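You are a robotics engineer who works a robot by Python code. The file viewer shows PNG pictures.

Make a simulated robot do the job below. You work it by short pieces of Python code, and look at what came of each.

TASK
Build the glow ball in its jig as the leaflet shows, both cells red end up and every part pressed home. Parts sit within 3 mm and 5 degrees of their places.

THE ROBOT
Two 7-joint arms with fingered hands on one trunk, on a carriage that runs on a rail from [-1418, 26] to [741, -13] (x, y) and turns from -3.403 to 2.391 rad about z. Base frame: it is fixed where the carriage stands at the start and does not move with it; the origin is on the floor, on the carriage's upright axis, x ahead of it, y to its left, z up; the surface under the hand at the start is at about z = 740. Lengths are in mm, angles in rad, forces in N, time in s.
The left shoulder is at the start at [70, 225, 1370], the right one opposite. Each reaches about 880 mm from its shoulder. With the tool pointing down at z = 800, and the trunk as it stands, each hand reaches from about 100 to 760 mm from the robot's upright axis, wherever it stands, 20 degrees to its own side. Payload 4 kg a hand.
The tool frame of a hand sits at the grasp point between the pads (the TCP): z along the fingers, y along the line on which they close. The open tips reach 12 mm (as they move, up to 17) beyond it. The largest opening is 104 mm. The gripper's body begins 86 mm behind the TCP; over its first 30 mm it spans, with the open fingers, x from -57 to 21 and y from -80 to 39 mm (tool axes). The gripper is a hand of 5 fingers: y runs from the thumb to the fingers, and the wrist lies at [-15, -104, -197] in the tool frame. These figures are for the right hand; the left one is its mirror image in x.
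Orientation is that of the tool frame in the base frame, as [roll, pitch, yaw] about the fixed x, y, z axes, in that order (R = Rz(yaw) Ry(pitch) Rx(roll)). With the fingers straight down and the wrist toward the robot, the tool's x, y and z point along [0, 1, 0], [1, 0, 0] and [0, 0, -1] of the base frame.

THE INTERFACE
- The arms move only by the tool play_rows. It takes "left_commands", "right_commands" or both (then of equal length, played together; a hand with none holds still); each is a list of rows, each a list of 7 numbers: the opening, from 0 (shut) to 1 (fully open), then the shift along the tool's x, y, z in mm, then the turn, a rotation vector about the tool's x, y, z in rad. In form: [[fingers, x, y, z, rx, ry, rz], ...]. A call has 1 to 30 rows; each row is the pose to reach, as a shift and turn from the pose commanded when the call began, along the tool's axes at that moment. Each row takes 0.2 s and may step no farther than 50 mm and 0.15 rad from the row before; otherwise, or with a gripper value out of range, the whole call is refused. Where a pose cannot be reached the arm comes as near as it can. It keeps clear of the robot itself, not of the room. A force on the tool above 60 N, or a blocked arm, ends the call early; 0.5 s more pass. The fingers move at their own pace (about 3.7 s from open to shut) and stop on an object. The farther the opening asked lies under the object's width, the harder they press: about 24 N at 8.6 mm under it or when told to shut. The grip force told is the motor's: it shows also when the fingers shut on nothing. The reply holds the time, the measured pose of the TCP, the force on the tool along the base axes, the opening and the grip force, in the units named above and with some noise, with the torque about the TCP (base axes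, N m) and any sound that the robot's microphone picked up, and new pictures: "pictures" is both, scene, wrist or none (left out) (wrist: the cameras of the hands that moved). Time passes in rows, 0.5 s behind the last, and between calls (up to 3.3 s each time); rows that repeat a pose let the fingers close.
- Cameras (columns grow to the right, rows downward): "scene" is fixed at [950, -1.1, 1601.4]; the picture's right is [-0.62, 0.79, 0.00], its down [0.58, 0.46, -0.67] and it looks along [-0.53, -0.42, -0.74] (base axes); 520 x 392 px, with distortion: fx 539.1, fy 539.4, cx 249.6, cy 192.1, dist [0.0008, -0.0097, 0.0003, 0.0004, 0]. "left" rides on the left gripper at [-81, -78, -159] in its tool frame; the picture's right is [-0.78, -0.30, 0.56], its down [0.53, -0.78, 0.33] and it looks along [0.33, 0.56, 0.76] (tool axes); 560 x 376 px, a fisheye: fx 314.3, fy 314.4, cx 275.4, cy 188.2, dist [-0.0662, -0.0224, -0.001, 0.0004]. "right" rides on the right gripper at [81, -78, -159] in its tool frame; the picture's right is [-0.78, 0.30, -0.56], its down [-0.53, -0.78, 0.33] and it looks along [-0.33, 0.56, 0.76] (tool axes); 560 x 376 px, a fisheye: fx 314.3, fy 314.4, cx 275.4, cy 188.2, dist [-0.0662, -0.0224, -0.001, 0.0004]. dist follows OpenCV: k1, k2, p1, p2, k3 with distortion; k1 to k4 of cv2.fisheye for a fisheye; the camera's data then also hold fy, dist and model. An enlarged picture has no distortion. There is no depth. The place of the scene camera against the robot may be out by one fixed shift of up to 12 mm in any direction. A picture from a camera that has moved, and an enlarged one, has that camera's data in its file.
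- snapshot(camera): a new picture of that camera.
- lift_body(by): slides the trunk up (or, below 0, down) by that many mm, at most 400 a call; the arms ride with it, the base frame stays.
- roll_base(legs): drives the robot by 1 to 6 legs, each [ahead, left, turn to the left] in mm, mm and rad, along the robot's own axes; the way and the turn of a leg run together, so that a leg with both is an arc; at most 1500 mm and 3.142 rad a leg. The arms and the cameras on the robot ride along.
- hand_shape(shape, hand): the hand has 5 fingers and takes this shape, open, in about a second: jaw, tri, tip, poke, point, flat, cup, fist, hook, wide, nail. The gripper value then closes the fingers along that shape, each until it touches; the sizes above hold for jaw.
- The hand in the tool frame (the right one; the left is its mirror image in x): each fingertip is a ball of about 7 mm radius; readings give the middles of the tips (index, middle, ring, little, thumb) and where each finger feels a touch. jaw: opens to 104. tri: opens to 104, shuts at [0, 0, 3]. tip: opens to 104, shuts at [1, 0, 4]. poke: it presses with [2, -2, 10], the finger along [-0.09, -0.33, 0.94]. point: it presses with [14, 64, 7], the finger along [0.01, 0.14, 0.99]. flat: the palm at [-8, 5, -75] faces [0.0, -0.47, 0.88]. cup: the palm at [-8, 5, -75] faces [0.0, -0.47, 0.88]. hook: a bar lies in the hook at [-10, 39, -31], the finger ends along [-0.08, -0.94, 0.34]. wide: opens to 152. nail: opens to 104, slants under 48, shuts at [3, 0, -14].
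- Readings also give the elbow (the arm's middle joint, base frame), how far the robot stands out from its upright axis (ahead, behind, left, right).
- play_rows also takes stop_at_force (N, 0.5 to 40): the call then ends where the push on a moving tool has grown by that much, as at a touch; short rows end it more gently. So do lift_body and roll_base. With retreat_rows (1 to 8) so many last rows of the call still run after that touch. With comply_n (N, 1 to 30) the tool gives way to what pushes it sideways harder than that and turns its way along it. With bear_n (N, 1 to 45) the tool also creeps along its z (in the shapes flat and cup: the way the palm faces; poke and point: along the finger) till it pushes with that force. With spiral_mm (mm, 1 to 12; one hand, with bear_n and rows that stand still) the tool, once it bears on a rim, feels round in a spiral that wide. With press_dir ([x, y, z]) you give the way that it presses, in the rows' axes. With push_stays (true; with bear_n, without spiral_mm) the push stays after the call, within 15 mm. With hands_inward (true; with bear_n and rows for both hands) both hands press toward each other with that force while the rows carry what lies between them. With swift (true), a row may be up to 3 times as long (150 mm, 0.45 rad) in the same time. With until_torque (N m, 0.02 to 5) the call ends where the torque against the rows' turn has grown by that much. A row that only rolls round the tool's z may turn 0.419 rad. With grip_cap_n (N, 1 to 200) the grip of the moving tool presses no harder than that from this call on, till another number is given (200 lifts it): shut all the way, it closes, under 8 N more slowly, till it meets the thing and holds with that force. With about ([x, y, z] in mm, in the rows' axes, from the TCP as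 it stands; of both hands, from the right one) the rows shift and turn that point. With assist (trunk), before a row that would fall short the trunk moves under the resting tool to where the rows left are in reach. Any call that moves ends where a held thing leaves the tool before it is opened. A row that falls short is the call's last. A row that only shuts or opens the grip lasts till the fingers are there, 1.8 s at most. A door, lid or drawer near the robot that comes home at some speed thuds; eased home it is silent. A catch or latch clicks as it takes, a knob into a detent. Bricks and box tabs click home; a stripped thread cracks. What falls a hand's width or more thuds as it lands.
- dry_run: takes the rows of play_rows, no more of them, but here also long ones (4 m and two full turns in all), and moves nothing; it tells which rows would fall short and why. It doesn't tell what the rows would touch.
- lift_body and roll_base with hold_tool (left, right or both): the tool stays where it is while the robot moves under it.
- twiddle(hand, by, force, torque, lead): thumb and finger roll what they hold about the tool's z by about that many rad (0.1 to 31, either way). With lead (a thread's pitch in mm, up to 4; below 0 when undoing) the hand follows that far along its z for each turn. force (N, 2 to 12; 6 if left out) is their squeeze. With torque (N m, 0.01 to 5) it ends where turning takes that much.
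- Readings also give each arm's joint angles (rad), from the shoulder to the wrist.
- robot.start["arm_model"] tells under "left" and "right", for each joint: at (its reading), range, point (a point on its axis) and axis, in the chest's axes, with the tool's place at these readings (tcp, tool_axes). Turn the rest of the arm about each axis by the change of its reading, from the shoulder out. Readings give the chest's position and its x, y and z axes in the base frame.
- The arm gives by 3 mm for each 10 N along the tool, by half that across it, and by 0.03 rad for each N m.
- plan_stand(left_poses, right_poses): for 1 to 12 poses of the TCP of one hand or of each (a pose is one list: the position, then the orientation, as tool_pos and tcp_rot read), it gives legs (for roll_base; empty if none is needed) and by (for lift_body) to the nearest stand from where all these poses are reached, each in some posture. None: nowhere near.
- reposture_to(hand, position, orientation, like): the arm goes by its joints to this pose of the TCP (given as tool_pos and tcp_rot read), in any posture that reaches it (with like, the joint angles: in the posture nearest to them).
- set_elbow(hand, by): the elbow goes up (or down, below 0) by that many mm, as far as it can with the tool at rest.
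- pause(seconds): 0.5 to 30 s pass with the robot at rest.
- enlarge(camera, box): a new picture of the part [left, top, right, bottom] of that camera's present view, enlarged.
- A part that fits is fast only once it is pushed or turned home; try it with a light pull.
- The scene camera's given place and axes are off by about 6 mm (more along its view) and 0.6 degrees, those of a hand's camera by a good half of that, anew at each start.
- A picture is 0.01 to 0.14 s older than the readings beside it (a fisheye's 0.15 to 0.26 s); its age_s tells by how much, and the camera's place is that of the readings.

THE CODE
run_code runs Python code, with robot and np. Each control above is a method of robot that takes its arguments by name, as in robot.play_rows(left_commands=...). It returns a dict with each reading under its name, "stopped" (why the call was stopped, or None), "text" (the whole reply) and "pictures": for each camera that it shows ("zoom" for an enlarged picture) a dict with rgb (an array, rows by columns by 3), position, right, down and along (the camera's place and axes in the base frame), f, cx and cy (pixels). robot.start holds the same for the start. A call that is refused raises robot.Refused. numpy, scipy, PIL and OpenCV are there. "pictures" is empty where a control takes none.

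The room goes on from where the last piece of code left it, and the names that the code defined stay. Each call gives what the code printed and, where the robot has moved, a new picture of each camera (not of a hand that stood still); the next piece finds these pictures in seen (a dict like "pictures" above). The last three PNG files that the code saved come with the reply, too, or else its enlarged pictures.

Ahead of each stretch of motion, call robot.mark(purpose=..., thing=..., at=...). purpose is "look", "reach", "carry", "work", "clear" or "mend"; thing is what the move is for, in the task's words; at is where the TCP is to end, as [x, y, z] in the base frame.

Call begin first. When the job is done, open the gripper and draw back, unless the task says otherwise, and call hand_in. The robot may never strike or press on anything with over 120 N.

Request:
begin()

```text
The code runs in /workdir/runs/start0.
clock: 0.0
left_tool_pos: [584.5, -4.3, 1184.9]
left_tcp_rot: [-3.141, 0.001, 1.57]
left_contact_force: [0.0, 0.7, 0.2]
left_torque: [-0.01, -0.01, -0.04]
left_opening: 103.7
left_gripper_force: 0.0
left_shape: jaw
left_fingertips: [[-6.1, 57.6, 2.9], [11.4, 59.6, 4.3], [28.1, 60.4, -0.4], [42.8, 56.8, -19.2], [0.6, -58.1, 2.3]]
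left_joint angles: [1.08, 0.168, -0.93, 1.712, 0.459, -1.829, 0.986]
left_elbow: [375.3, 269.5, 1222.2]
right_tool_pos: [310.6, -365.3, 1036.8]
right_tcp_rot: [3.14, 0.0, 1.571]
right_contact_force: [0.4, -0.2, -0.5]
right_torque: [-0.01, -0.01, -0.02]
right_opening: 103.9
right_gripper_force: 0.1
right_shape: jaw
right_fingertips: [[6.0, 57.5, 2.9], [-10.7, 58.9, 4.3], [-28.2, 59.3, 0.3], [-43.7, 57.2, -19.4], [-0.1, -58.5, 1.5]]
right_joint angles: [-0.7, 0.553, 0.576, 2.501, 0.721, -1.267, 0.152]
right_elbow: [-102.0, -411.5, 1142.6]
trunk travel left (down, up): [-865.0, 75.0]
robot x, y, heading: [1.6, -2.2, -0.001]
stands out: [963.0, 1641.0, 334.0, 489.0]
chest position: [-0.1, 0.4, 1371.8]
chest axes: [[1.0, 0.0, 0.0], [0.0, 1.0, 0.0], [0.0, 0.0, 1.0]]
at 0 s; pictures: scene, right, left
```

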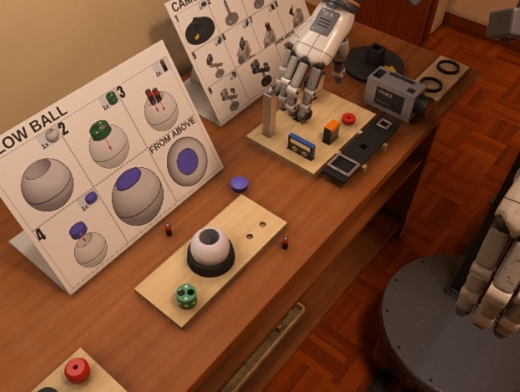

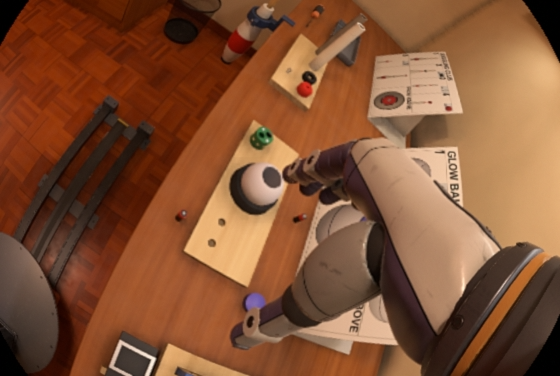

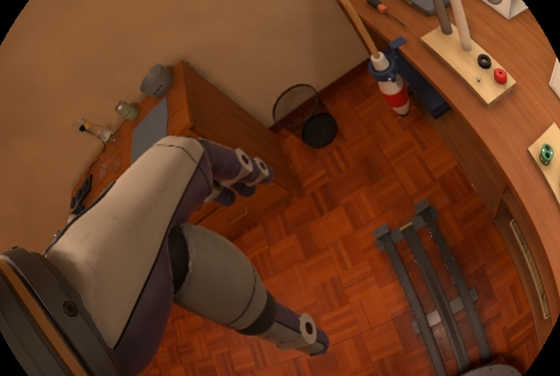

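```python
from PIL import Image
import json
print(robot.start.keys())
for k,v in robot.start['pictures'].items():
    print(k,{a:b for a,b in v.items() if a!='rgb'})
def zoom(cam,box,name):
    r=robot.enlarge(camera=cam,box=box)
    p=r['pictures']['zoom']
    Image.fromarray(p['rgb']).save(name)
    return p
z1=zoom('scene',[0,30,240,300],'z1.png')
z2=zoom('scene',[130,160,310,330],'z2.png')
print({a:b for a,b in z1.items() if a!='rgb'}, z1['rgb'].shape)
print(robot.start['arm_model'])
```

```text
dict_keys(['stopped', 'text', 'clock', 'left_tool_pos', 'left_tcp_rot', 'left_contact_force', 'left_torque', 'left_opening', 'left_gripper_force', 'left_shape', 'left_fingertips', 'left_joint angles', 'left_elbow', 'right_tool_pos', 'right_tcp_rot', 'right_contact_force', 'right_torque', 'right_opening', 'right_gripper_force', 'right_shape', 'right_fingertips', 'right_joint angles', 'right_elbow', 'trunk travel left (down, up)', 'robot x, y, heading', 'stands out', 'chest position', 'chest axes', 'pictures', 'arm_model'])
scene {'position': array([ 9.5000e+02, -1.1000e+00,  1.6014e+03]), 'right': array([-0.6171,  0.7869,  0.    ]), 'down': array([ 0.5813,  0.4558, -0.674 ]), 'along': array([-0.5304, -0.4159, -0.7387]), 'f': 539.1, 'cx': 249.6, 'cy': 192.1, 'fy': 539.4, 'dist': array([ 0.0008, -0.0097,  0.0003,  0.0004,  0.    ]), 'model': 'radial', 'age_s': 0.054}
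right {'position': array([ 232.2, -283.1, 1196.5]), 'right': array([ 0.2963, -0.7752,  0.5579]), 'down': array([-0.7767, -0.5355, -0.3315]), 'along': array([ 0.5557, -0.3352, -0.7608]), 'f': 314.3, 'cx': 275.4, 'cy': 188.2, 'fy': 314.4, 'dist': array([-0.0662, -0.0224, -0.001 ,  0.0004]), 'model': 'fisheye', 'age_s': 0.231}
left {'position': array([ 505.1,  -87.8, 1343.4]), 'right': array([-0.2961, -0.7762, -0.5566]), 'down': array([-0.7773,  0.5345, -0.3319]), 'along': array([ 0.5551,  0.3344, -0.7616]), 'f': 314.3, 'cx': 275.4, 'cy': 188.2, 'fy': 314.4, 'dist': array([-0.0662, -0.0224, -0.001 ,  0.0004]), 'model': 'fisheye', 'age_s': 0.183}
{'position': array([ 9.5000e+02, -1.1000e+00,  1.6014e+03]), 'right': array([-0.6171,  0.7869,  0.    ]), 'down': array([ 0.5813,  0.4558, -0.674 ]), 'along': array([-0.5304, -0.4159, -0.7387]), 'f': 781.5, 'cx': 392.7, 'cy': 235.1, 'age_s': 0.054} (392, 520, 3)
{'left': {'at': [1.08053, 0.16842, -0.93113, 1.71287, 0.45937, -1.82858, 0.98681], 'range': [[-1.15192, 2.96706], [-0.40143, 2.56563], [-2.56563, 2.56563], [0.03491, 2.51327], [-2.86234, 2.86234], [-2.00713, 2.00713], [-3.00197, 3.00197]], 'point': [[70.0, 155.0, 0.0], [70.0, 225.0, 0.0], [158.7, 242.1, -47.3], [373.7, 266.2, -148.6], [419.9, 184.6, -102.7], [479.2, 9.1, 11.4], [512.3, 9.1, -32.5]], 'axis': [[0.0, -1.0, 0.0], [0.4708, 0.0, 0.8822], [-0.8697, -0.1676, 0.4642], [-0.2895, -0.5885, -0.7549], [-0.2724, 0.8067, -0.5244], [-0.6663, -0.5514, -0.502], [-0.6018, 0.0, 0.7987]], 'slides': [False, False, False, False, False, False, False], 'tcp': [583.6, -5.9, -185.9], 'tool_axes': [[0.0, 1.0, 0.0], [1.0, 0.0, -0.0001], [-0.0001, 0.0, -1.0]]}, 'right': {'at': [-0.6997, 0.55309, 0.57596, 2.50053, 0.71995, -1.26798, 0.15115], 'range': [[-1.15192, 2.96706], [-0.40143, 2.56563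], [-2.56563, 2.56563], [0.03491, 2.51327], [-2.86234, 2.86234], [-2.00713, 2.00713], [-3.00197, 3.00197]], 'point': [[70.0, -155.0, 0.0], [70.0, -225.0, 0.0], [14.1, -278.6, -66.4], [-99.8, -412.9, -227.8], [2.4, -411.9, -206.9], [205.4, -380.6, -135.2], [238.5, -380.6, -179.1]], 'axis': [[0.0, -1.0, 0.0], [-0.765, 0.0, 0.644], [-0.548, -0.5253, -0.651], [-0.133, -0.7136, 0.6878], [0.9331, 0.1438, 0.3296], [0.1203, -0.9886, 0.0906], [0.6018, 0.0, -0.7987]], 'slides': [False, False, False, False, False, False, False], 'tcp': [309.9, -365.6, -332.5], 'tool_axes': [[0.0, 1.0, 0.0], [1.0, 0.0, -0.0001], [-0.0001, 0.0, -1.0]]}}
at 0 s; pictures: z1.png, z2.png
```

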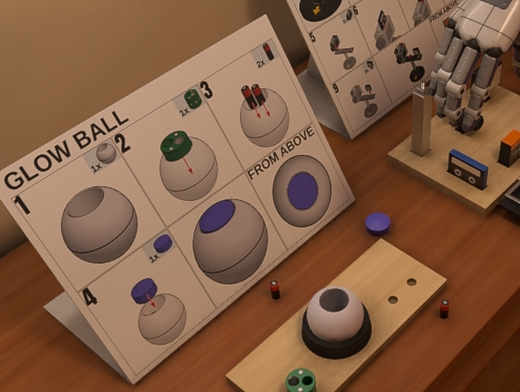

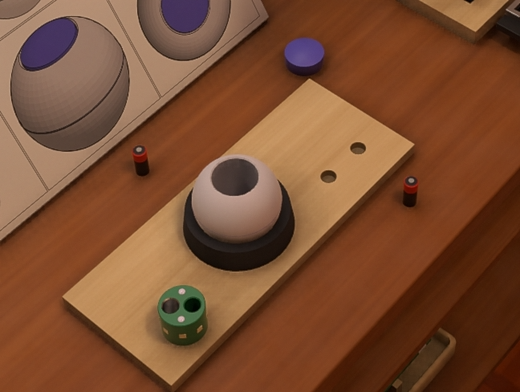

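```python
a=zoom('scene',[65,85,155,175],'z1.png')
a=zoom('scene',[115,50,205,135],'z2.png')
a=zoom('scene',[50,185,140,275],'z3.png')
```

```text
at 0 s; pictures: z1.png, z2.png, z3.png
```

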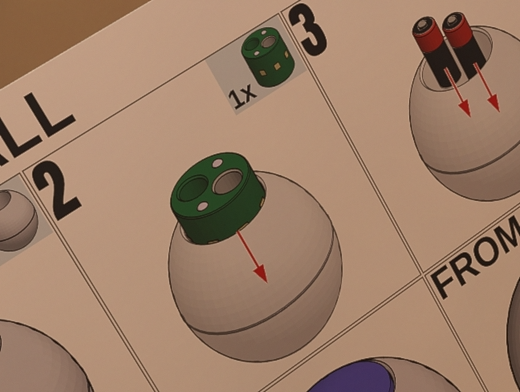

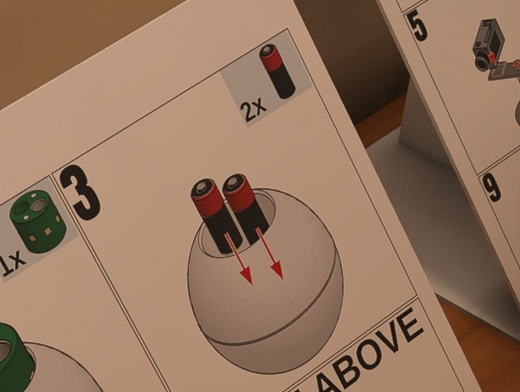

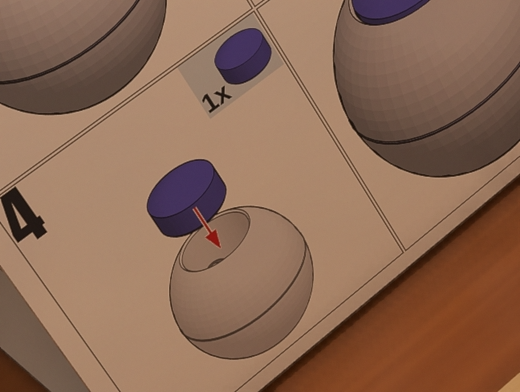

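```python
zc=zoom('scene',[157,272,217,317],'z1.png')
zb=zoom('scene',[172,220,252,280],'z2.png')
zp=zoom('scene',[210,162,270,207],'z3.png')
for z in (zc,zb,zp): print({a:b for a,b in z.items() if a!='rgb'})
```

```text
{'position': array([ 9.5000e+02, -1.1000e+00,  1.6014e+03]), 'right': array([-0.6171,  0.7869,  0.    ]), 'down': array([ 0.5813,  0.4558, -0.674 ]), 'along': array([-0.5304, -0.4159, -0.7387]), 'f': 4674.9, 'cx': 802.8, 'cy': -691.7, 'age_s': 0.054}
{'position': array([ 9.5000e+02, -1.1000e+00,  1.6014e+03]), 'right': array([-0.6171,  0.7869,  0.    ]), 'down': array([ 0.5813,  0.4558, -0.674 ]), 'along': array([-0.5304, -0.4159, -0.7387]), 'f': 3502.5, 'cx': 504.2, 'cy': -180.0, 'age_s': 0.054}
{'position': array([ 9.5000e+02, -1.1000e+00,  1.6014e+03]), 'right': array([-0.6171,  0.7869,  0.    ]), 'down': array([ 0.5813,  0.4558, -0.674 ]), 'along': array([-0.5304, -0.4159, -0.7387]), 'f': 4668.4, 'cx': 343.2, 'cy': 261.6, 'age_s': 0.054}
at 0 s; pictures: z1.png, z2.png, z3.png
```

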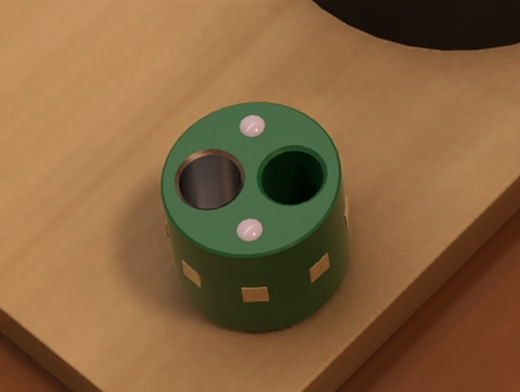

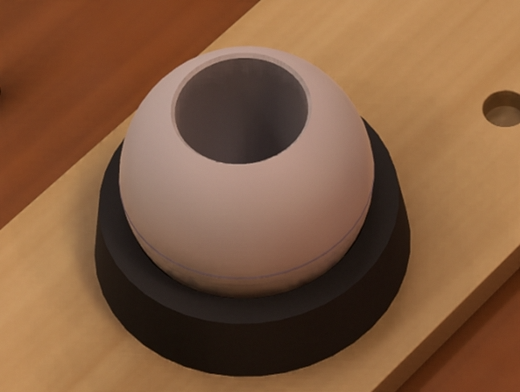

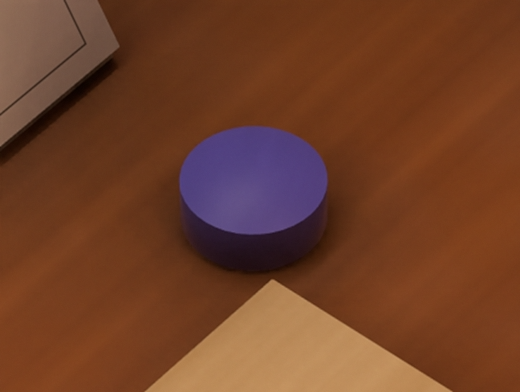

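```python
zc1=zoom('scene',[149,215,189,245],'z1.png')
zc2=zoom('scene',[265,228,305,258],'z2.png')
zl=zoom('scene',[100,120,230,235],'z3.png')
for z in (zc1,zc2): print({a:b for a,b in z.items() if a!='rgb'})
```

```text
{'position': array([ 9.5000e+02, -1.1000e+00,  1.6014e+03]), 'right': array([-0.6171,  0.7869,  0.    ]), 'down': array([ 0.5813,  0.4558, -0.674 ]), 'along': array([-0.5304, -0.4159, -0.7387]), 'f': 7012.4, 'cx': 1308.6, 'cy': -297.1, 'age_s': 0.054}
{'position': array([ 9.5000e+02, -1.1000e+00,  1.6014e+03]), 'right': array([-0.6171,  0.7869,  0.    ]), 'down': array([ 0.5813,  0.4558, -0.674 ]), 'along': array([-0.5304, -0.4159, -0.7387]), 'f': 7012.4, 'cx': -200.2, 'cy': -465.7, 'age_s': 0.054}
at 0 s; pictures: z1.png, z2.png, z3.png
```

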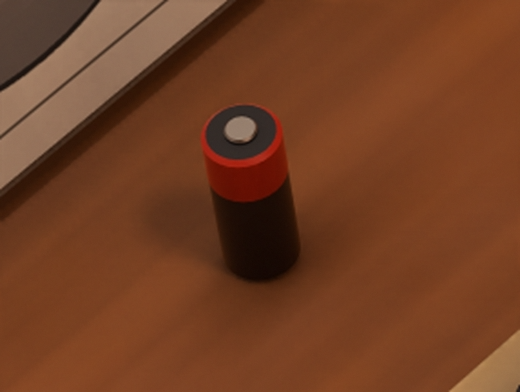

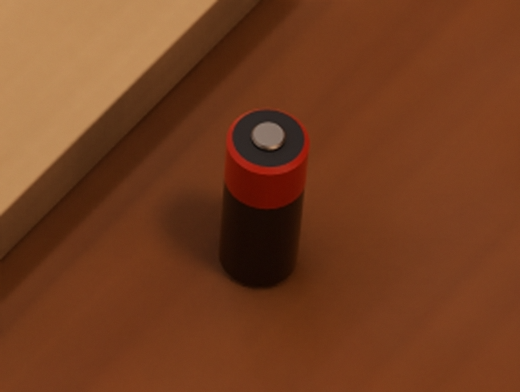

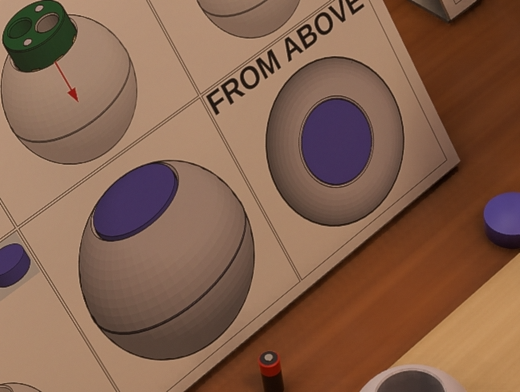

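```python
rc=zoom('right',[232,115,292,160],'z1.png')
rb=zoom('right',[215,155,305,222],'z2.png')
ra=zoom('right',[160,110,400,330],'z3.png')
for z in (rc,rb,ra): print({a:b for a,b in z.items() if a!='rgb'},z['rgb'].shape)
```

```text
{'position': array([ 232.2, -283.1, 1196.5]), 'right': array([ 0.2963, -0.7752,  0.5579]), 'down': array([-0.7767, -0.5355, -0.3315]), 'along': array([ 0.5557, -0.3352, -0.7608]), 'f': 2089.1, 'cx': 372.0, 'cy': 624.7, 'age_s': 0.231} (560, 560, 3)
{'position': array([ 232.2, -283.1, 1196.5]), 'right': array([ 0.2963, -0.7752,  0.5579]), 'down': array([-0.7767, -0.5355, -0.3315]), 'along': array([ 0.5557, -0.3352, -0.7608]), 'f': 1924.1, 'cx': 376.9, 'cy': 278.1, 'age_s': 0.231} (560, 560, 3)
{'position': array([ 232.2, -283.1, 1196.5]), 'right': array([ 0.2963, -0.7752,  0.5579]), 'down': array([-0.7767, -0.5355, -0.3315]), 'along': array([ 0.5557, -0.3352, -0.7608]), 'f': 622.8, 'cx': 267.4, 'cy': 198.7, 'age_s': 0.231} (560, 560, 3)
at 0 s; pictures: z1.png, z2.png, z3.png
```

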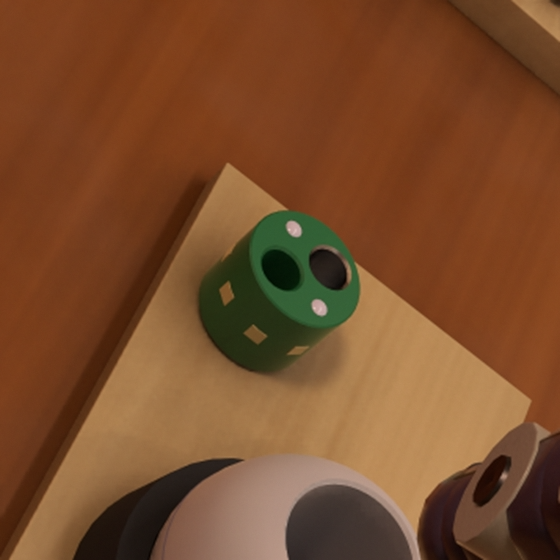

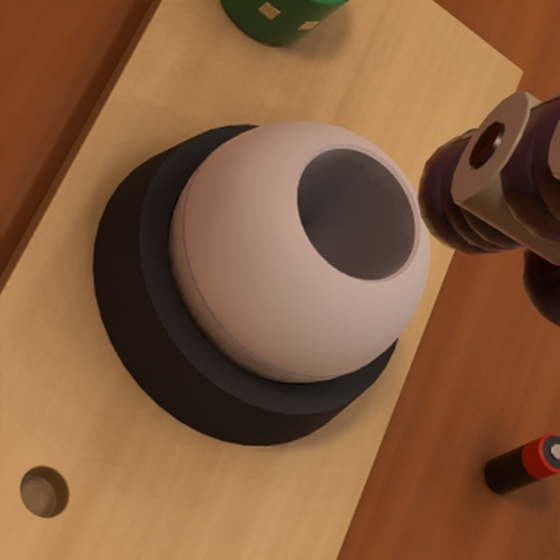

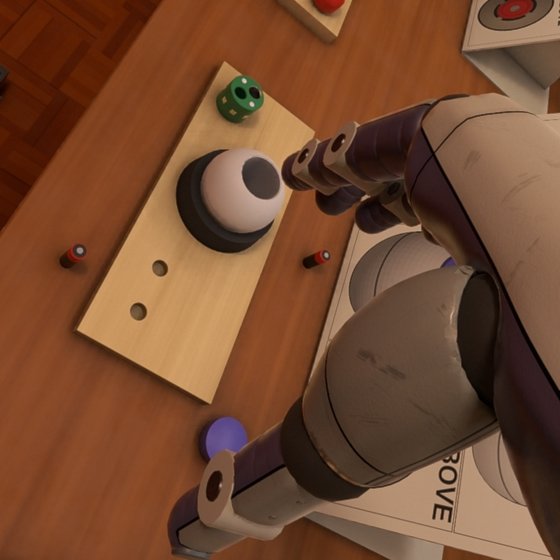

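```python
rc1=zoom('right',[281,200,321,240],'z1.png')
rc2=zoom('right',[160,196,200,236],'z2.png')
rp=zoom('right',[225,270,285,330],'z3.png')
for z in (rc1,rc2,rp): print({a:b for a,b in z.items() if a in('f','cx','cy')},z['rgb'].shape)
def ray(p,u,v):
    d=p['right']*(u-p['cx'])/p['f']+p['down']*(v-p['cy'])/p.get('fy',p['f'])+p['along']
    return np.array(p['position'],float), d/np.linalg.norm(d)
def tri(*obs):
    A=np.zeros((3,3));b=np.zeros(3);rs=[]
    for p,u,v in obs:
        o,d=ray(p,u,v);M=np.eye(3)-np.outer(d,d);A+=M;b+=M@o;rs.append((o,M))
    x=np.linalg.solve(A,b)
    return x.round(1),[round(float(np.linalg.norm(M@(x-o))),1) for o,M in rs]
def onz(p,u,v,z):
    o,d=ray(p,u,v);return o+d*(z-o[2])/d[2]
def proj(p,X):
    X=np.asarray(X,float)-p['position']
    z=X@p['along']
    return np.stack([p['cx']+p['f']*(X@p['right'])/z,p['cy']+p.get('fy',p['f'])*(X@p['down'])/z],-1)
print('led a',tri((zc,249.5,229.5),(rc,293.5,229)))
print('led b',tri((zc,252,126),(rc,319,307.5)))
print('ball top',tri((zb,241,109),(rb,357,213)))
print('hole',tri((zb,504,108),(rb,44,492)))
print('corner',tri((zp,272,280),(ra,210,403)))
```

```text
{'f': 2089.1, 'cx': 106.6, 'cy': 65.2} (560, 560, 3)
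{'f': 2089.1, 'cx': 946.6, 'cy': 83.6} (560, 560, 3)
{'f': 2089.1, 'cx': 430.4, 'cy': -520.7} (560, 560, 3)
led a (array([ 628.2, -397.7,  783.4]), [2.9, 2.9])
led b (array([ 610.1, -413.5,  783.9]), [2.8, 2.8])
ball top (array([ 520.2, -434.7,  819.2]), [2.5, 2.5])
hole (array([ 436.6, -407.5,  756.9]), [3.6, 3.6])
corner (array([ 361. , -487.8,  760.6]), [3.0, 3.0])
at 0 s; pictures: z1.png, z2.png, z3.png
```

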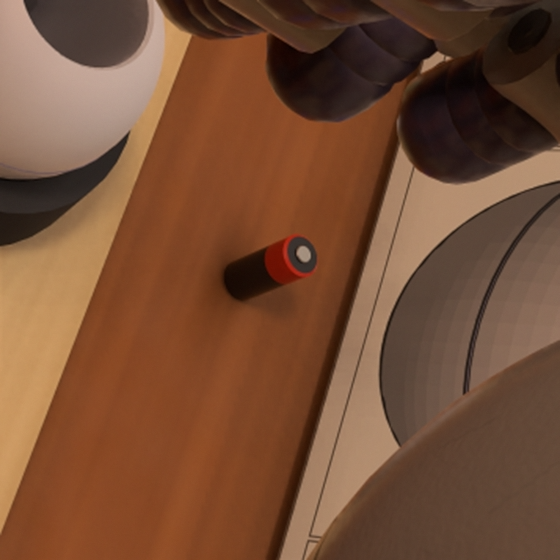

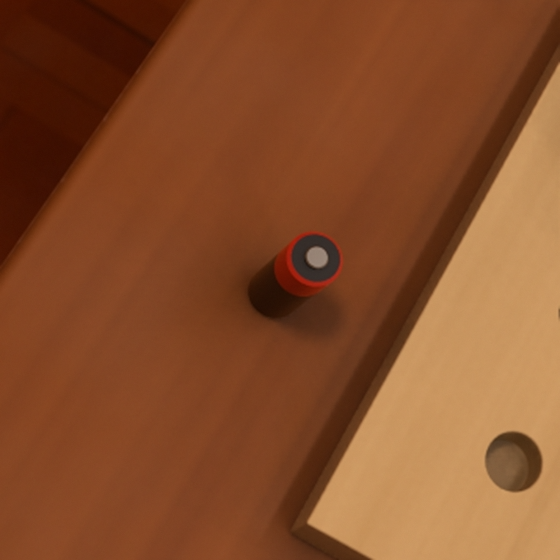

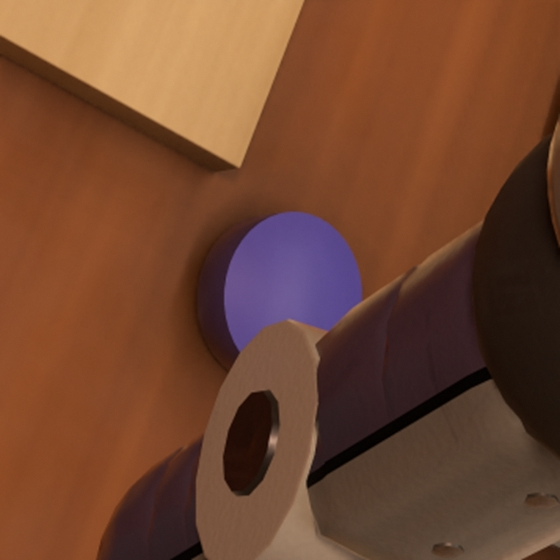

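```python
print('cell1',tri((zc1,240,129),(rc1,303,254)))
print('cell2',tri((zc2,267.5,135),(rc2,317,257.5)))
print('cap',tri((zp,253.5,180),(rp,293,295)))
print('corner',tri((zp,272,280),(rp,240,167)))
lc=zoom('left',[515,115,560,195],'z1.png')
zs=zoom('scene',[125,185,300,332],'z2.png')
zo=zoom('scene',[230,40,430,200],'z3.png')
print({a:b for a,b in lc.items() if a!='rgb'})
def dist(p,X): return (np.asarray(X)-p['position'])@p['along']
print('core d',180*dist(zc,[619,-405,783])/zc['f'])
print('bore d',68*dist(zc,[619,-405,783])/zc['f'])
print('ball d',254*dist(zb,[520,-435,790])/zb['f'],'hole',132*dist(zb,[520,-435,819])/zb['f'],140*dist(zb,[520,-435,819])/zb['f'])
print('cap',148*dist(zp,[340,-510,760])/zp['f'])
print('cell',84*dist(zc2,[400,-330,775])/zc2['f'])
```

```text
cell1 (array([ 524.5, -541.6,  775.1]), [1.7, 1.7])
cell2 (array([ 408.2, -343. ,  773.9]), [4.7, 4.7])
cap (array([ 340.3, -510. ,  764.2]), [2.8, 2.8])
corner (array([ 360.8, -488.3,  760.4]), [3.3, 3.3])
{'position': array([ 505.1,  -87.8, 1343.4]), 'right': array([-0.2961, -0.7762, -0.5566]), 'down': array([-0.7773,  0.5345, -0.3319]), 'along': array([ 0.5551,  0.3344, -0.7616]), 'f': 939.5, 'cx': -976.7, 'cy': 460.1, 'age_s': 0.183}
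core d 36.50503073862543
bore d 13.790789390147385
ball d 73.09341791862956 hole 37.17820570449679 39.43143029264811
cap 36.67148875846115
cell 12.445607774798928
at 0 s; pictures: z1.png, z2.png, z3.png
```

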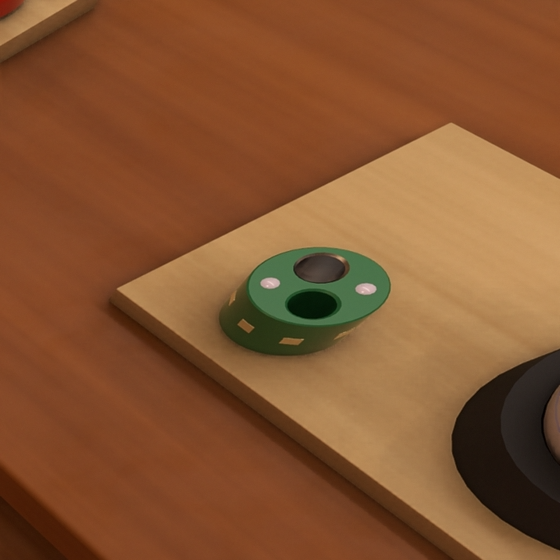

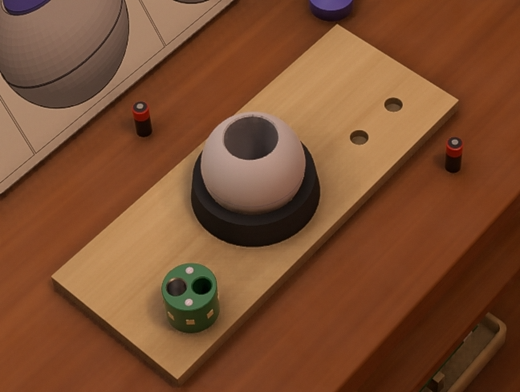

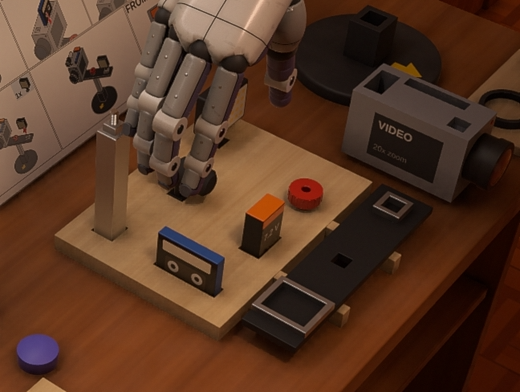

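```python
import cv2
print('led a',tri((lc,269.5,283),(rc,293.5,229)),tri((lc,269.5,283),(zc,249.5,229.5)))
print('led b',tri((lc,366,289),(rc,319,307.5)),tri((lc,366,289),(zc,252,126)))
for n,(u,v) in dict(a=(52,277),b=(177,377),c=(459,101),d=(337,25)).items(): print(n,onz(zs,u,v,755).round(1))
BL=onz(z1,133,384,745);BR=onz(z1,355,201,745);print(BL,BR)
ex=(BR-BL)/np.linalg.norm(BR-BL)
o,d=ray(z1,266,15); t=((BR-o)@ex)/(d@ex); TR=o+t*d; print('TR',TR)
ey=(TR-BR)/np.linalg.norm(TR-BR); W=np.linalg.norm(BR-BL);H=np.linalg.norm(TR-BR);print(W,H,ey)
def rect(p,a0,a1,b0,b1,s):
    A,B=np.meshgrid(np.arange(a0,a1,1/s),np.arange(b1,b0,-1/s))
    X=BL+A[...,None]*ex+B[...,None]*ey
    uv=proj(p,X).astype(np.float32)
    return cv2.remap(p['rgb'],uv[...,0],uv[...,1],cv2.INTER_CUBIC)
l2=zoom('scene',[65,85,155,175],'t.png');l3=zoom('scene',[115,50,205,135],'t.png')
Image.fromarray(rect(z1,0,W,0,H,2.2)).save('z1.png')
Image.fromarray(rect(l2,W/3,2*W/3,H*.42,H*.9,5)).save('z2.png')
Image.fromarray(rect(l3,W*.64,W,H*.42,H*.9,5)).save('z3.png')
```

```text
led a (array([ 625.5, -398.2,  786.3]), [1.7, 1.7]) (array([ 626.3, -398.2,  779.6]), [1.6, 1.6])
led b (array([ 607.4, -413.9,  787. ]), [1.6, 1.6]) (array([ 608.1, -414.2,  780.1]), [1.7, 1.7])
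a [ 660.4 -495.3  755. ]
b [ 663.1 -376.2  755. ]
c [ 361.8 -365.8  755. ]
d [ 358.2 -487.2  755. ]
[ 738.0762225  -584.35099595  745.        ] [ 314.91155516 -573.10605556  745.        ]
TR [ 310.90534026 -723.86617874 1010.92383046]
423.31404933130324 305.71252526341345 [-0.01310452 -0.49314343  0.86984931]
at 0 s; pictures: z1.png, z2.png, z3.png
```

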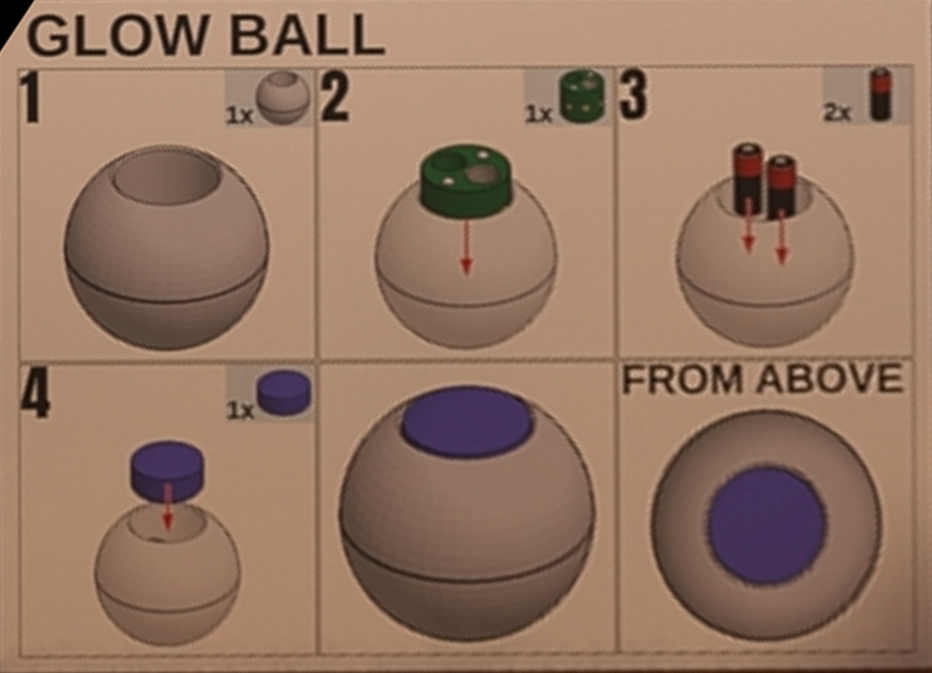

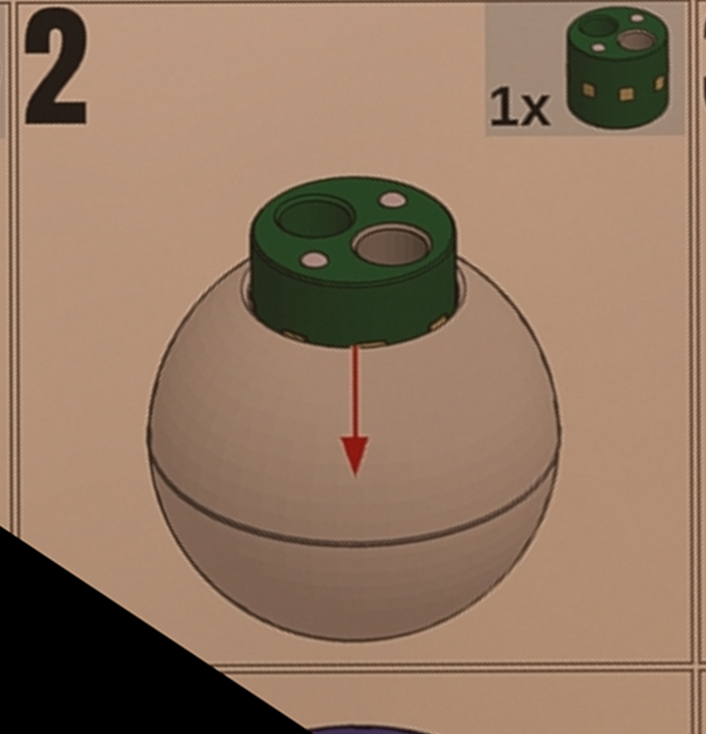

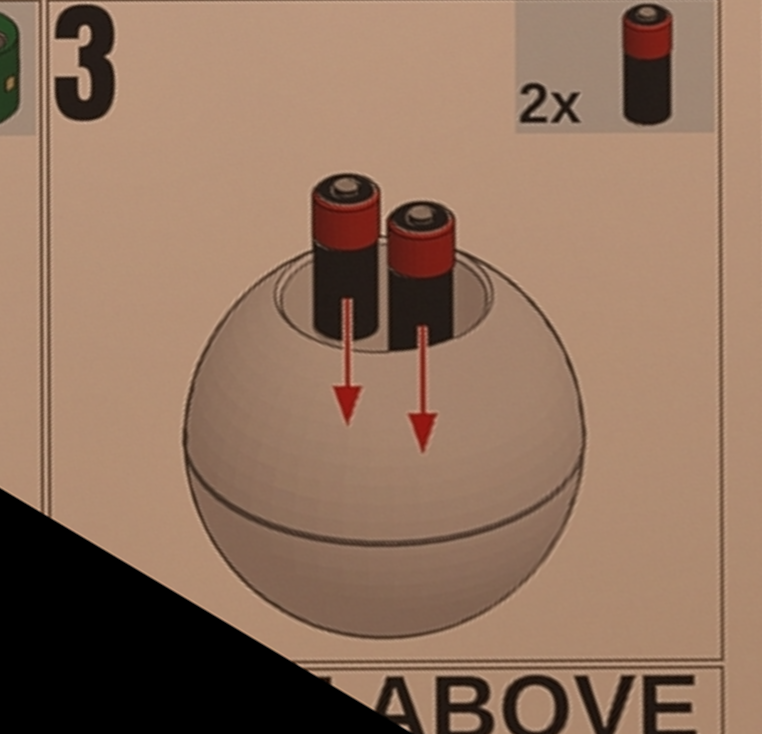

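```python
from scipy.spatial.transform import Rotation as Rot
from scipy.optimize import least_squares
def pose(p,th): return list(map(float,p))+[np.pi,0.0,float(np.radians(th)+np.pi/2)]
P=[([617,-405,778],75),([617,-405,880],75),([518,-435,870],-56),([518,-435,810],-56),([524,-541,770],-80),([510,-435,825],-30),([408,-343,770],-30),([340,-510,755],-45)]
for dx in (0,170):
    r=robot.plan_stand(right_poses=[pose(np.array(p)-[dx,0,0],t) for p,t in P]); print(dx,r['text'] if r else r)
AM=robot.start['arm_model']['right']
def fk(q):
    R=np.eye(3);t=np.zeros(3);pts=[]
    for i in range(7):
        a=np.array(AM['axis'][i]);a=a/np.linalg.norm(a);p=np.array(AM['point'][i])
        Ri=Rot.from_rotvec(a*(q[i]-AM['at'][i])).as_matrix()
        pts.append(R@p+t)
        t=R@(p-Ri@p)+t;R=R@Ri
    return R@np.array(AM['tcp'])+t,R@np.array(AM['tool_axes']).T,pts
def Rth(th): return Rot.from_euler('xyz',[np.pi,0,np.radians(th)+np.pi/2]).as_matrix()
lo,hi=np.array(AM['range']).T
def ik(p,R,chest,q0):
    def f(q):
        x,Rq,_=fk(q)
        return np.r_[x+chest-p,300*Rot.from_matrix(Rq@R.T).as_rotvec(),1.0*(q-q0),1.0*(q-(lo+hi)/2)/(hi-lo)]
    s=least_squares(f,np.clip(q0,lo+1e-3,hi-1e-3),bounds=(lo,hi));return s.x,np.linalg.norm(s.fun[:6])
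for dx in (120,170,220):
    q=np.array(AM['at']);print(dx)
    for p,t in P:
        ch=np.array([dx,0,1370]);q,e=ik(np.array(p),Rth(t),ch,q);print(p,t,q.round(2),round(e,1),(fk(q)[2][3]+ch).round())
```

```text
0 legs: [[129.7, -2.3, 0.0]]
by: -200.0
170 legs: [[17.5, -0.3, 0.0]]
by: -100.0
120
[617, -405, 778] 75 [ 0.47  0.43  0.18  0.64  0.95 -1.41 -1.95] 0.1 [ 346. -370. 1104.]
[617, -405, 880] 75 [ 0.34  0.49  0.2   1.11  1.02 -1.64 -1.66] 0.0 [ 309. -387. 1095.]
[518, -435, 870] -56 [ 0.14 -0.4   0.87  1.89 -0.41 -1.02  0.07] 0.0 [ 247. -106. 1056.]
[518, -435, 810] -56 [ 0.11 -0.36  0.88  1.71 -0.4  -0.86  0.15] 0.0 [ 237. -118. 1050.]
[524, -541, 770] -80 [ 0.31 -0.14  1.03  1.31 -0.72 -0.81  0.64] 0.0 [ 302. -195. 1050.]
[510, -435, 825] -30 [-0.23  0.03  0.51  1.78  0.1  -0.95  0.04] 0.0 [ 130. -243. 1035.]
[408, -343, 770] -30 [-0.52 -0.2   0.42  1.86 -0.   -0.66  0.08] 0.0 [  40. -164. 1070.]
[340, -510, 755] -45 [-0.54  0.05  0.64  1.65  0.26 -0.61  0.18] 0.0 [  28. -255. 1072.]
170
[617, -405, 778] 75 [ 0.24  0.47  0.15  0.93  1.07 -1.43 -1.86] 0.0 [ 330. -382. 1082.]
[617, -405, 880] 75 [ 0.14  0.56  0.19  1.31  1.16 -1.6  -1.58] 0.0 [ 301. -408. 1089.]
[518, -435, 870] -56 [-0.02 -0.4   0.84  2.   -0.29 -1.04  0.07] 0.0 [ 248. -106. 1051.]
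[518, -435, 810] -56 [-0.04 -0.37  0.84  1.82 -0.29 -0.87  0.14] 0.0 [ 239. -116. 1047.]
[524, -541, 770] -80 [ 0.19 -0.17  1.03  1.45 -0.59 -0.83  0.57] 0.0 [ 313. -184. 1040.]
[510, -435, 825] -30 [-0.38  0.03  0.51  1.87  0.17 -0.91  0.06] 0.0 [ 130. -245. 1048.]
[408, -343, 770] -30 [-0.66 -0.2   0.42  1.9   0.07 -0.58  0.06] 0.0 [  51. -164. 1094.]
[340, -510, 755] -45 [-0.68  0.06  0.63  1.67  0.34 -0.52  0.19] 0.0 [  40. -259. 1097.]
220
[617, -405, 778] 75 [ 0.05  0.51  0.17  1.13  1.16 -1.42 -1.81] 0.0 [ 323. -393. 1075.]
[617, -405, 880] 75 [-0.05  0.61  0.23  1.48  1.25 -1.56 -1.55] 0.0 [ 296. -423. 1093.]
[518, -435, 870] -56 [-0.17 -0.4   0.83  2.09 -0.18 -1.03  0.08] 0.0 [ 248. -106. 1054.]
[518, -435, 810] -56 [-0.19 -0.38  0.83  1.9  -0.19 -0.85  0.13] 0.0 [ 242. -114. 1051.]
[524, -541, 770] -80 [ 0.07 -0.2   1.04  1.55 -0.47 -0.83  0.52] 0.0 [ 323. -176. 1035.]
[510, -435, 825] -30 [-0.54  0.04  0.52  1.94  0.24 -0.84  0.08] 0.0 [ 131. -248. 1070.]
[408, -343, 770] -30 [-0.79 -0.19  0.41  1.92  0.14 -0.49  0.05] 0.0 [  64. -167. 1121.]
[340, -510, 755] -45 [-0.81  0.09  0.6   1.66  0.43 -0.41  0.2 ] 0.0 [  56. -266. 1126.]
at 0 s; pictures: scene
```

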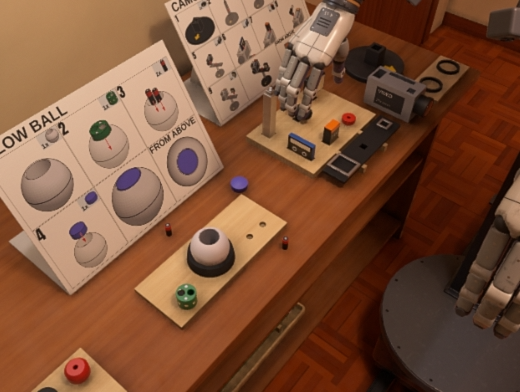

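```python
robot.mark(purpose='reach',thing='green core',at=[617,-405,778])
r=robot.roll_base(legs=[[188,-3.4,0]])
print(r['text'])
rA=r
A_all=zoom('right',[130,130,400,376],'z1.png')
```

```text
clock: 2.2
left_tool_pos: [768.8, -9.4, 1184.8]
left_tcp_rot: [-3.141, 0.001, 1.57]
left_contact_force: [0.5, 0.2, -0.5]
left_torque: [0.01, 0.02, 0.02]
left_opening: 103.7
left_gripper_force: 0.1
left_shape: jaw
left_fingertips: [[-6.1, 57.6, 2.9], [11.4, 59.6, 4.3], [28.1, 60.4, -0.4], [42.8, 56.8, -19.2], [0.6, -58.1, 2.3]]
left_joint angles: [1.08, 0.168, -0.93, 1.712, 0.459, -1.829, 0.986]
left_elbow: [563.0, 263.6, 1223.9]
right_tool_pos: [496.3, -368.9, 1037.1]
right_tcp_rot: [3.138, 0.0, 1.571]
right_contact_force: [0.3, 0.0, 1.1]
right_torque: [-0.01, -0.04, 0.03]
right_opening: 103.9
right_gripper_force: 0.0
right_shape: jaw
right_fingertips: [[6.0, 57.5, 2.9], [-10.7, 58.9, 4.3], [-28.2, 59.3, 0.3], [-43.7, 57.2, -19.4], [-0.1, -58.5, 1.5]]
right_joint angles: [-0.7, 0.553, 0.576, 2.501, 0.721, -1.269, 0.152]
right_elbow: [86.0, -417.6, 1140.7]
trunk travel left (down, up): [-865.0, 75.0]
robot x, y, heading: [185.1, -0.7, 0.002]
stands out: [776.0, 1828.0, 334.0, 489.0]
chest position: [186.4, -4.0, 1370.4]
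chest axes: [[1.0, 0.0, 0.0013], [0.0, 1.0, 0.0], [-0.0013, 0.0, 1.0]]
at 2 s; pictures: scene, right, left, z1.png
```

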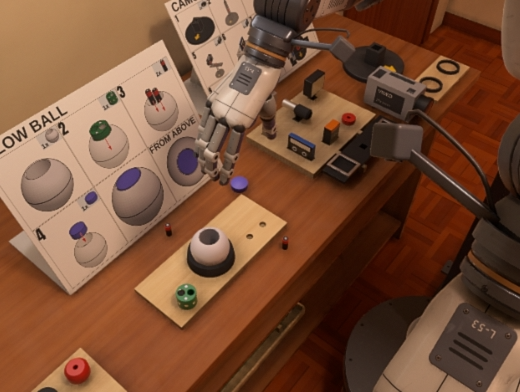

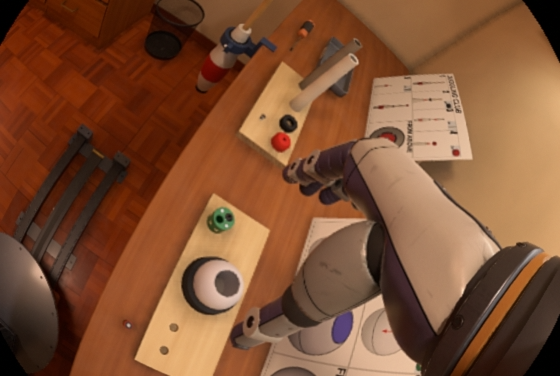

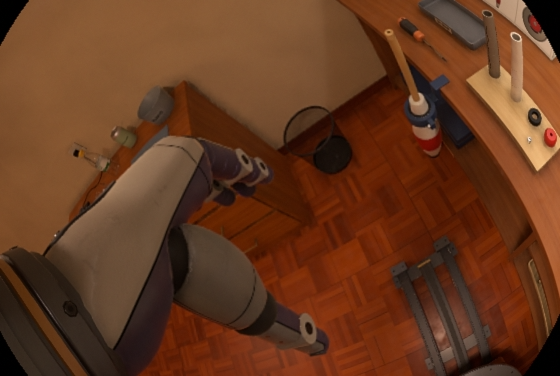

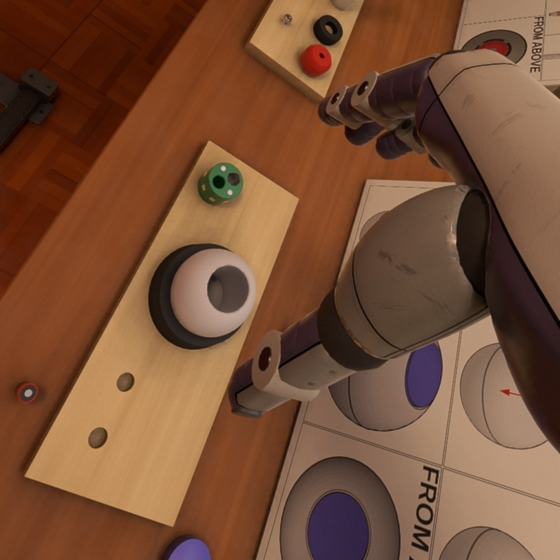

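```python
Ac=zoom('right',[185,185,260,260],'z1.png')
Ab=zoom('right',[178,248,253,323],'z2.png')
Ah=zoom('right',[115,300,191,376],'z3.png')
for z in (Ac,Ab,Ah): print({a:b for a,b in z.items() if a!='rgb'})
```

```text
{'position': array([ 418. , -287.2, 1197.8]), 'right': array([ 0.2954, -0.7764,  0.5568]), 'down': array([-0.7763, -0.5347, -0.334 ]), 'along': array([ 0.557 , -0.3336, -0.7606]), 'f': 2089.1, 'cx': 649.2, 'cy': 37.9, 'age_s': 0.246}
{'position': array([ 418. , -287.2, 1197.8]), 'right': array([ 0.2954, -0.7764,  0.5568]), 'down': array([-0.7763, -0.5347, -0.334 ]), 'along': array([ 0.557 , -0.3336, -0.7606]), 'f': 1909.4, 'cx': 684.5, 'cy': -369.3, 'age_s': 0.246}
{'position': array([ 418. , -287.2, 1197.8]), 'right': array([ 0.2954, -0.7764,  0.5568]), 'down': array([-0.7763, -0.5347, -0.334 ]), 'along': array([ 0.557 , -0.3336, -0.7606]), 'f': 1246.7, 'cx': 908.0, 'cy': -483.3, 'age_s': 0.246}
at 2 s; pictures: z1.png, z2.png, z3.png
```

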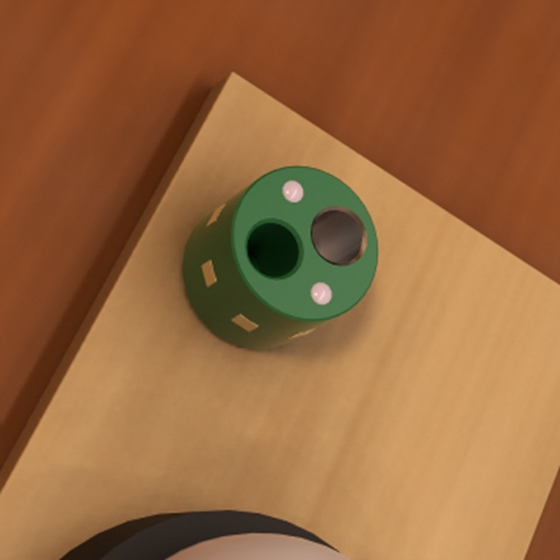

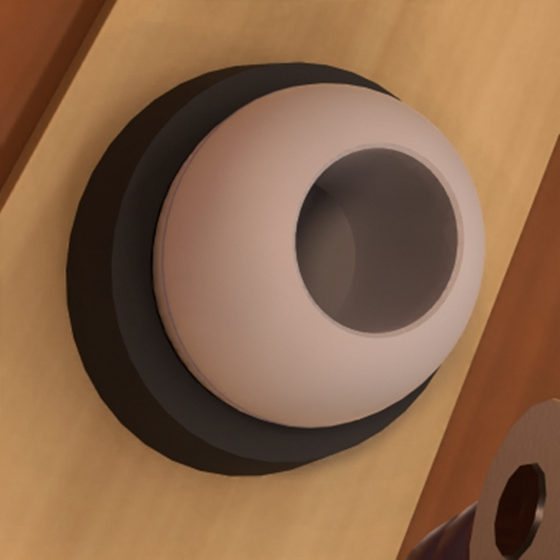

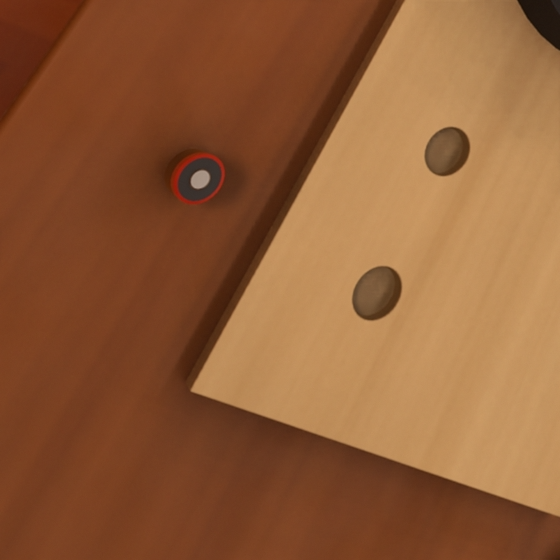

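```python
OBS=[] # (cam, view, pic, name,u,v)
def add(cam,view,p,**k):
    for n,(u,v) in k.items(): OBS.append((cam,view,p,n,u,v))
add('s','s',zc,leda=(249.5,229.5),ledb=(252,126)); add('s','s',zb,rim=(241,108.5),h1=(504,108))
add('s','s',zp,cd=(272,280),cap=(253.5,180)); add('s','s',zc1,c1=(240,129)); add('s','s',zc2,c2=(267.5,135))
add('s','s',zs,ca=(52,277),cb=(177,377),cc=(459,101),h2=(393.5,104.5))
add('r','0',rc,leda=(293.5,229),ledb=(319,307.5),cb=(227,163),ca=(531,401)); add('r','0',rb,rim=(358,212.5),h1=(44,492))
add('r','0',rc1,c1=(303,254)); add('r','0',rc2,c2=(317,257.5),h2=(513.5,461),cc=(307,523)); add('r','0',rp,cd=(240,167),cap=(293,295))
add('l','l0',lc,leda=(269.5,283),ledb=(366,289),cb=(117,289),ca=(451,123))
add('r','A',Ac,leda=(292.5,191),ledb=(321,293),cb=(232,72)); add('r','A',Ab,rim=(379,240))
add('r','A',Ah,c2=(200,179),h1=(447,151),h2=(376.5,293),cc=(191,390))
def corr(p,e,e2=None):
    q=dict(p);M=np.stack([p['right'],p['down'],p['along']],1)
    e=e if e2 is None else e+e2
    q['position']=p['position']+M@e[:3];M=M@Rot.from_rotvec(e[3:]).as_matrix()
    q['right'],q['down'],q['along']=M.T;return q
def BA(show=True,zfix={}):
    global E,PT,EV
    names=sorted({o[3] for o in OBS});views=sorted({o[1] for o in OBS if o[0]!='s'})
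    x0=np.r_[np.zeros(18+6*len(views)),np.concatenate([tri(*[(o[2],o[4],o[5]) for o in OBS if o[3]==n])[0] for n in names])]
    def un(x):
        E=dict(s=x[:6],r=x[6:12],l=x[12:18]);EV={v:x[18+6*i:24+6*i] for i,v in enumerate(views)};EV['s']=np.zeros(6)
        k=18+6*len(views);return E,EV,{n:x[k+3*i:k+3*i+3] for i,n in enumerate(names)}
    def f(x):
        E,EV,PT=un(x);res=[]
        for c,v,p,n,u,w in OBS:
            q=corr(p,E[c],EV[v]);res+=list((proj(q,PT[n])-[u,w])/1.0)
        res+=list(E['s']/[7,7,9,.008,.008,.008])+list(E['r']/[2.5,2.5,3.5,.005,.005,.005])+list(E['l']/[2.5,2.5,3.5,.005,.005,.005])
        for v in views: res+=list(EV[v]/[.4,.4,.4,.0012,.0012,.0012])
        zb_=np.array([PT[n][2] for n in('ca','cb','cc','cd','h1','h2')]);res+=list((zb_-zb_.mean())/.15)
        res+=[(PT['leda'][2]-PT['ledb'][2])/.1,(PT['c1'][2]-PT['c2'][2])/.1]
        for n,(z,s) in zfix.items(): res.append((PT[n][2]-z)/s)
        return np.array(res)
    s=least_squares(f,x0,x_scale='jac');E,EV,PT=un(s.x)
    sd=un(np.sqrt(np.diag(np.linalg.inv(s.jac.T@s.jac))))
    if show:
        print('rms',np.sqrt(np.mean(s.fun[:2*len(OBS)]**2)).round(2),'cost',round(2*s.cost,1))
        for c in E: print(c,E[c][:3].round(1),E[c][3:].round(4))
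        for n in names: print(n,PT[n].round(1),sd[2][n].round(1))
BA()
def Rof(r): return Rot.from_euler('xyz',r['right_tcp_rot']).as_matrix()
def brief(r):
    print('stopped:',r['stopped'])
    print('\n'.join(l for l in r['text'].split('\n') if not l.startswith(('left_','stands','chest axes','trunk'))))
r=robot.hand_shape(shape='tri',hand='right')
r=robot.lift_body(by=-100);brief(r)
Bc=zoom('right',[140,170,290,320],'z1.png')
```

```text
rms 0.5 cost 28.0
s [-2.  -3.9 18.6] [-0.0029 -0.003  -0.0092]
r [-0.8 -0.9 -3. ] [ 0.0024 -0.0019 -0.0005]
l [ 0.3 -1.2  1.5] [ 0.0034 -0.0009 -0.0002]
c1 [ 526.  -541.   775.8] [2.6 2.9 3.3]
c2 [ 409.3 -344.1  775.8] [2.3 2.4 3.3]
ca [ 659.1 -496.3  758. ] [2.9 2.9 3.3]
cap [ 341.9 -512.7  760.9] [2.5 2.8 3.4]
cb [ 661.2 -378.   758. ] [2.8 2.6 3.3]
cc [ 364.5 -372.3  758. ] [2.4 2.5 3.3]
cd [ 362.4 -490.4  758. ] [2.4 2.7 3.3]
h1 [ 437.8 -408.1  758. ] [2.4 2.5 3.3]
h2 [ 398.2 -407.2  758. ] [2.4 2.5 3.3]
leda [ 627.5 -396.1  787.9] [2.6 2.5 3.2]
ledb [ 609.7 -412.1  787.9] [2.6 2.6 3.2]
rim [ 521.2 -434.4  821.2] [2.4 2.5 3.1]
stopped: None
clock: 5.0
right_tool_pos: [496.5, -370.0, 939.9]
right_tcp_rot: [3.14, 0.0, 1.571]
right_contact_force: [0.3, 0.1, -0.4]
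right_torque: [-0.02, -0.02, 0.01]
right_opening: 102.3
right_gripper_force: 0.1
right_shape: tri
right_fingertips: [[9.3, 57.7, 2.8], [-9.2, 59.5, 4.2], [-26.0, -7.9, -55.0], [-35.8, -8.6, -61.9], [-0.5, -59.7, 2.5]]
right_joint angles: [-0.7, 0.553, 0.579, 2.503, 0.723, -1.271, 0.152]
right_elbow: [89.0, -419.2, 1043.4]
robot x, y, heading: [185.2, -0.7, 0.002]
chest position: [187.4, -3.7, 1269.5]
at 5 s; pictures: scene, right, left, z1.png
```

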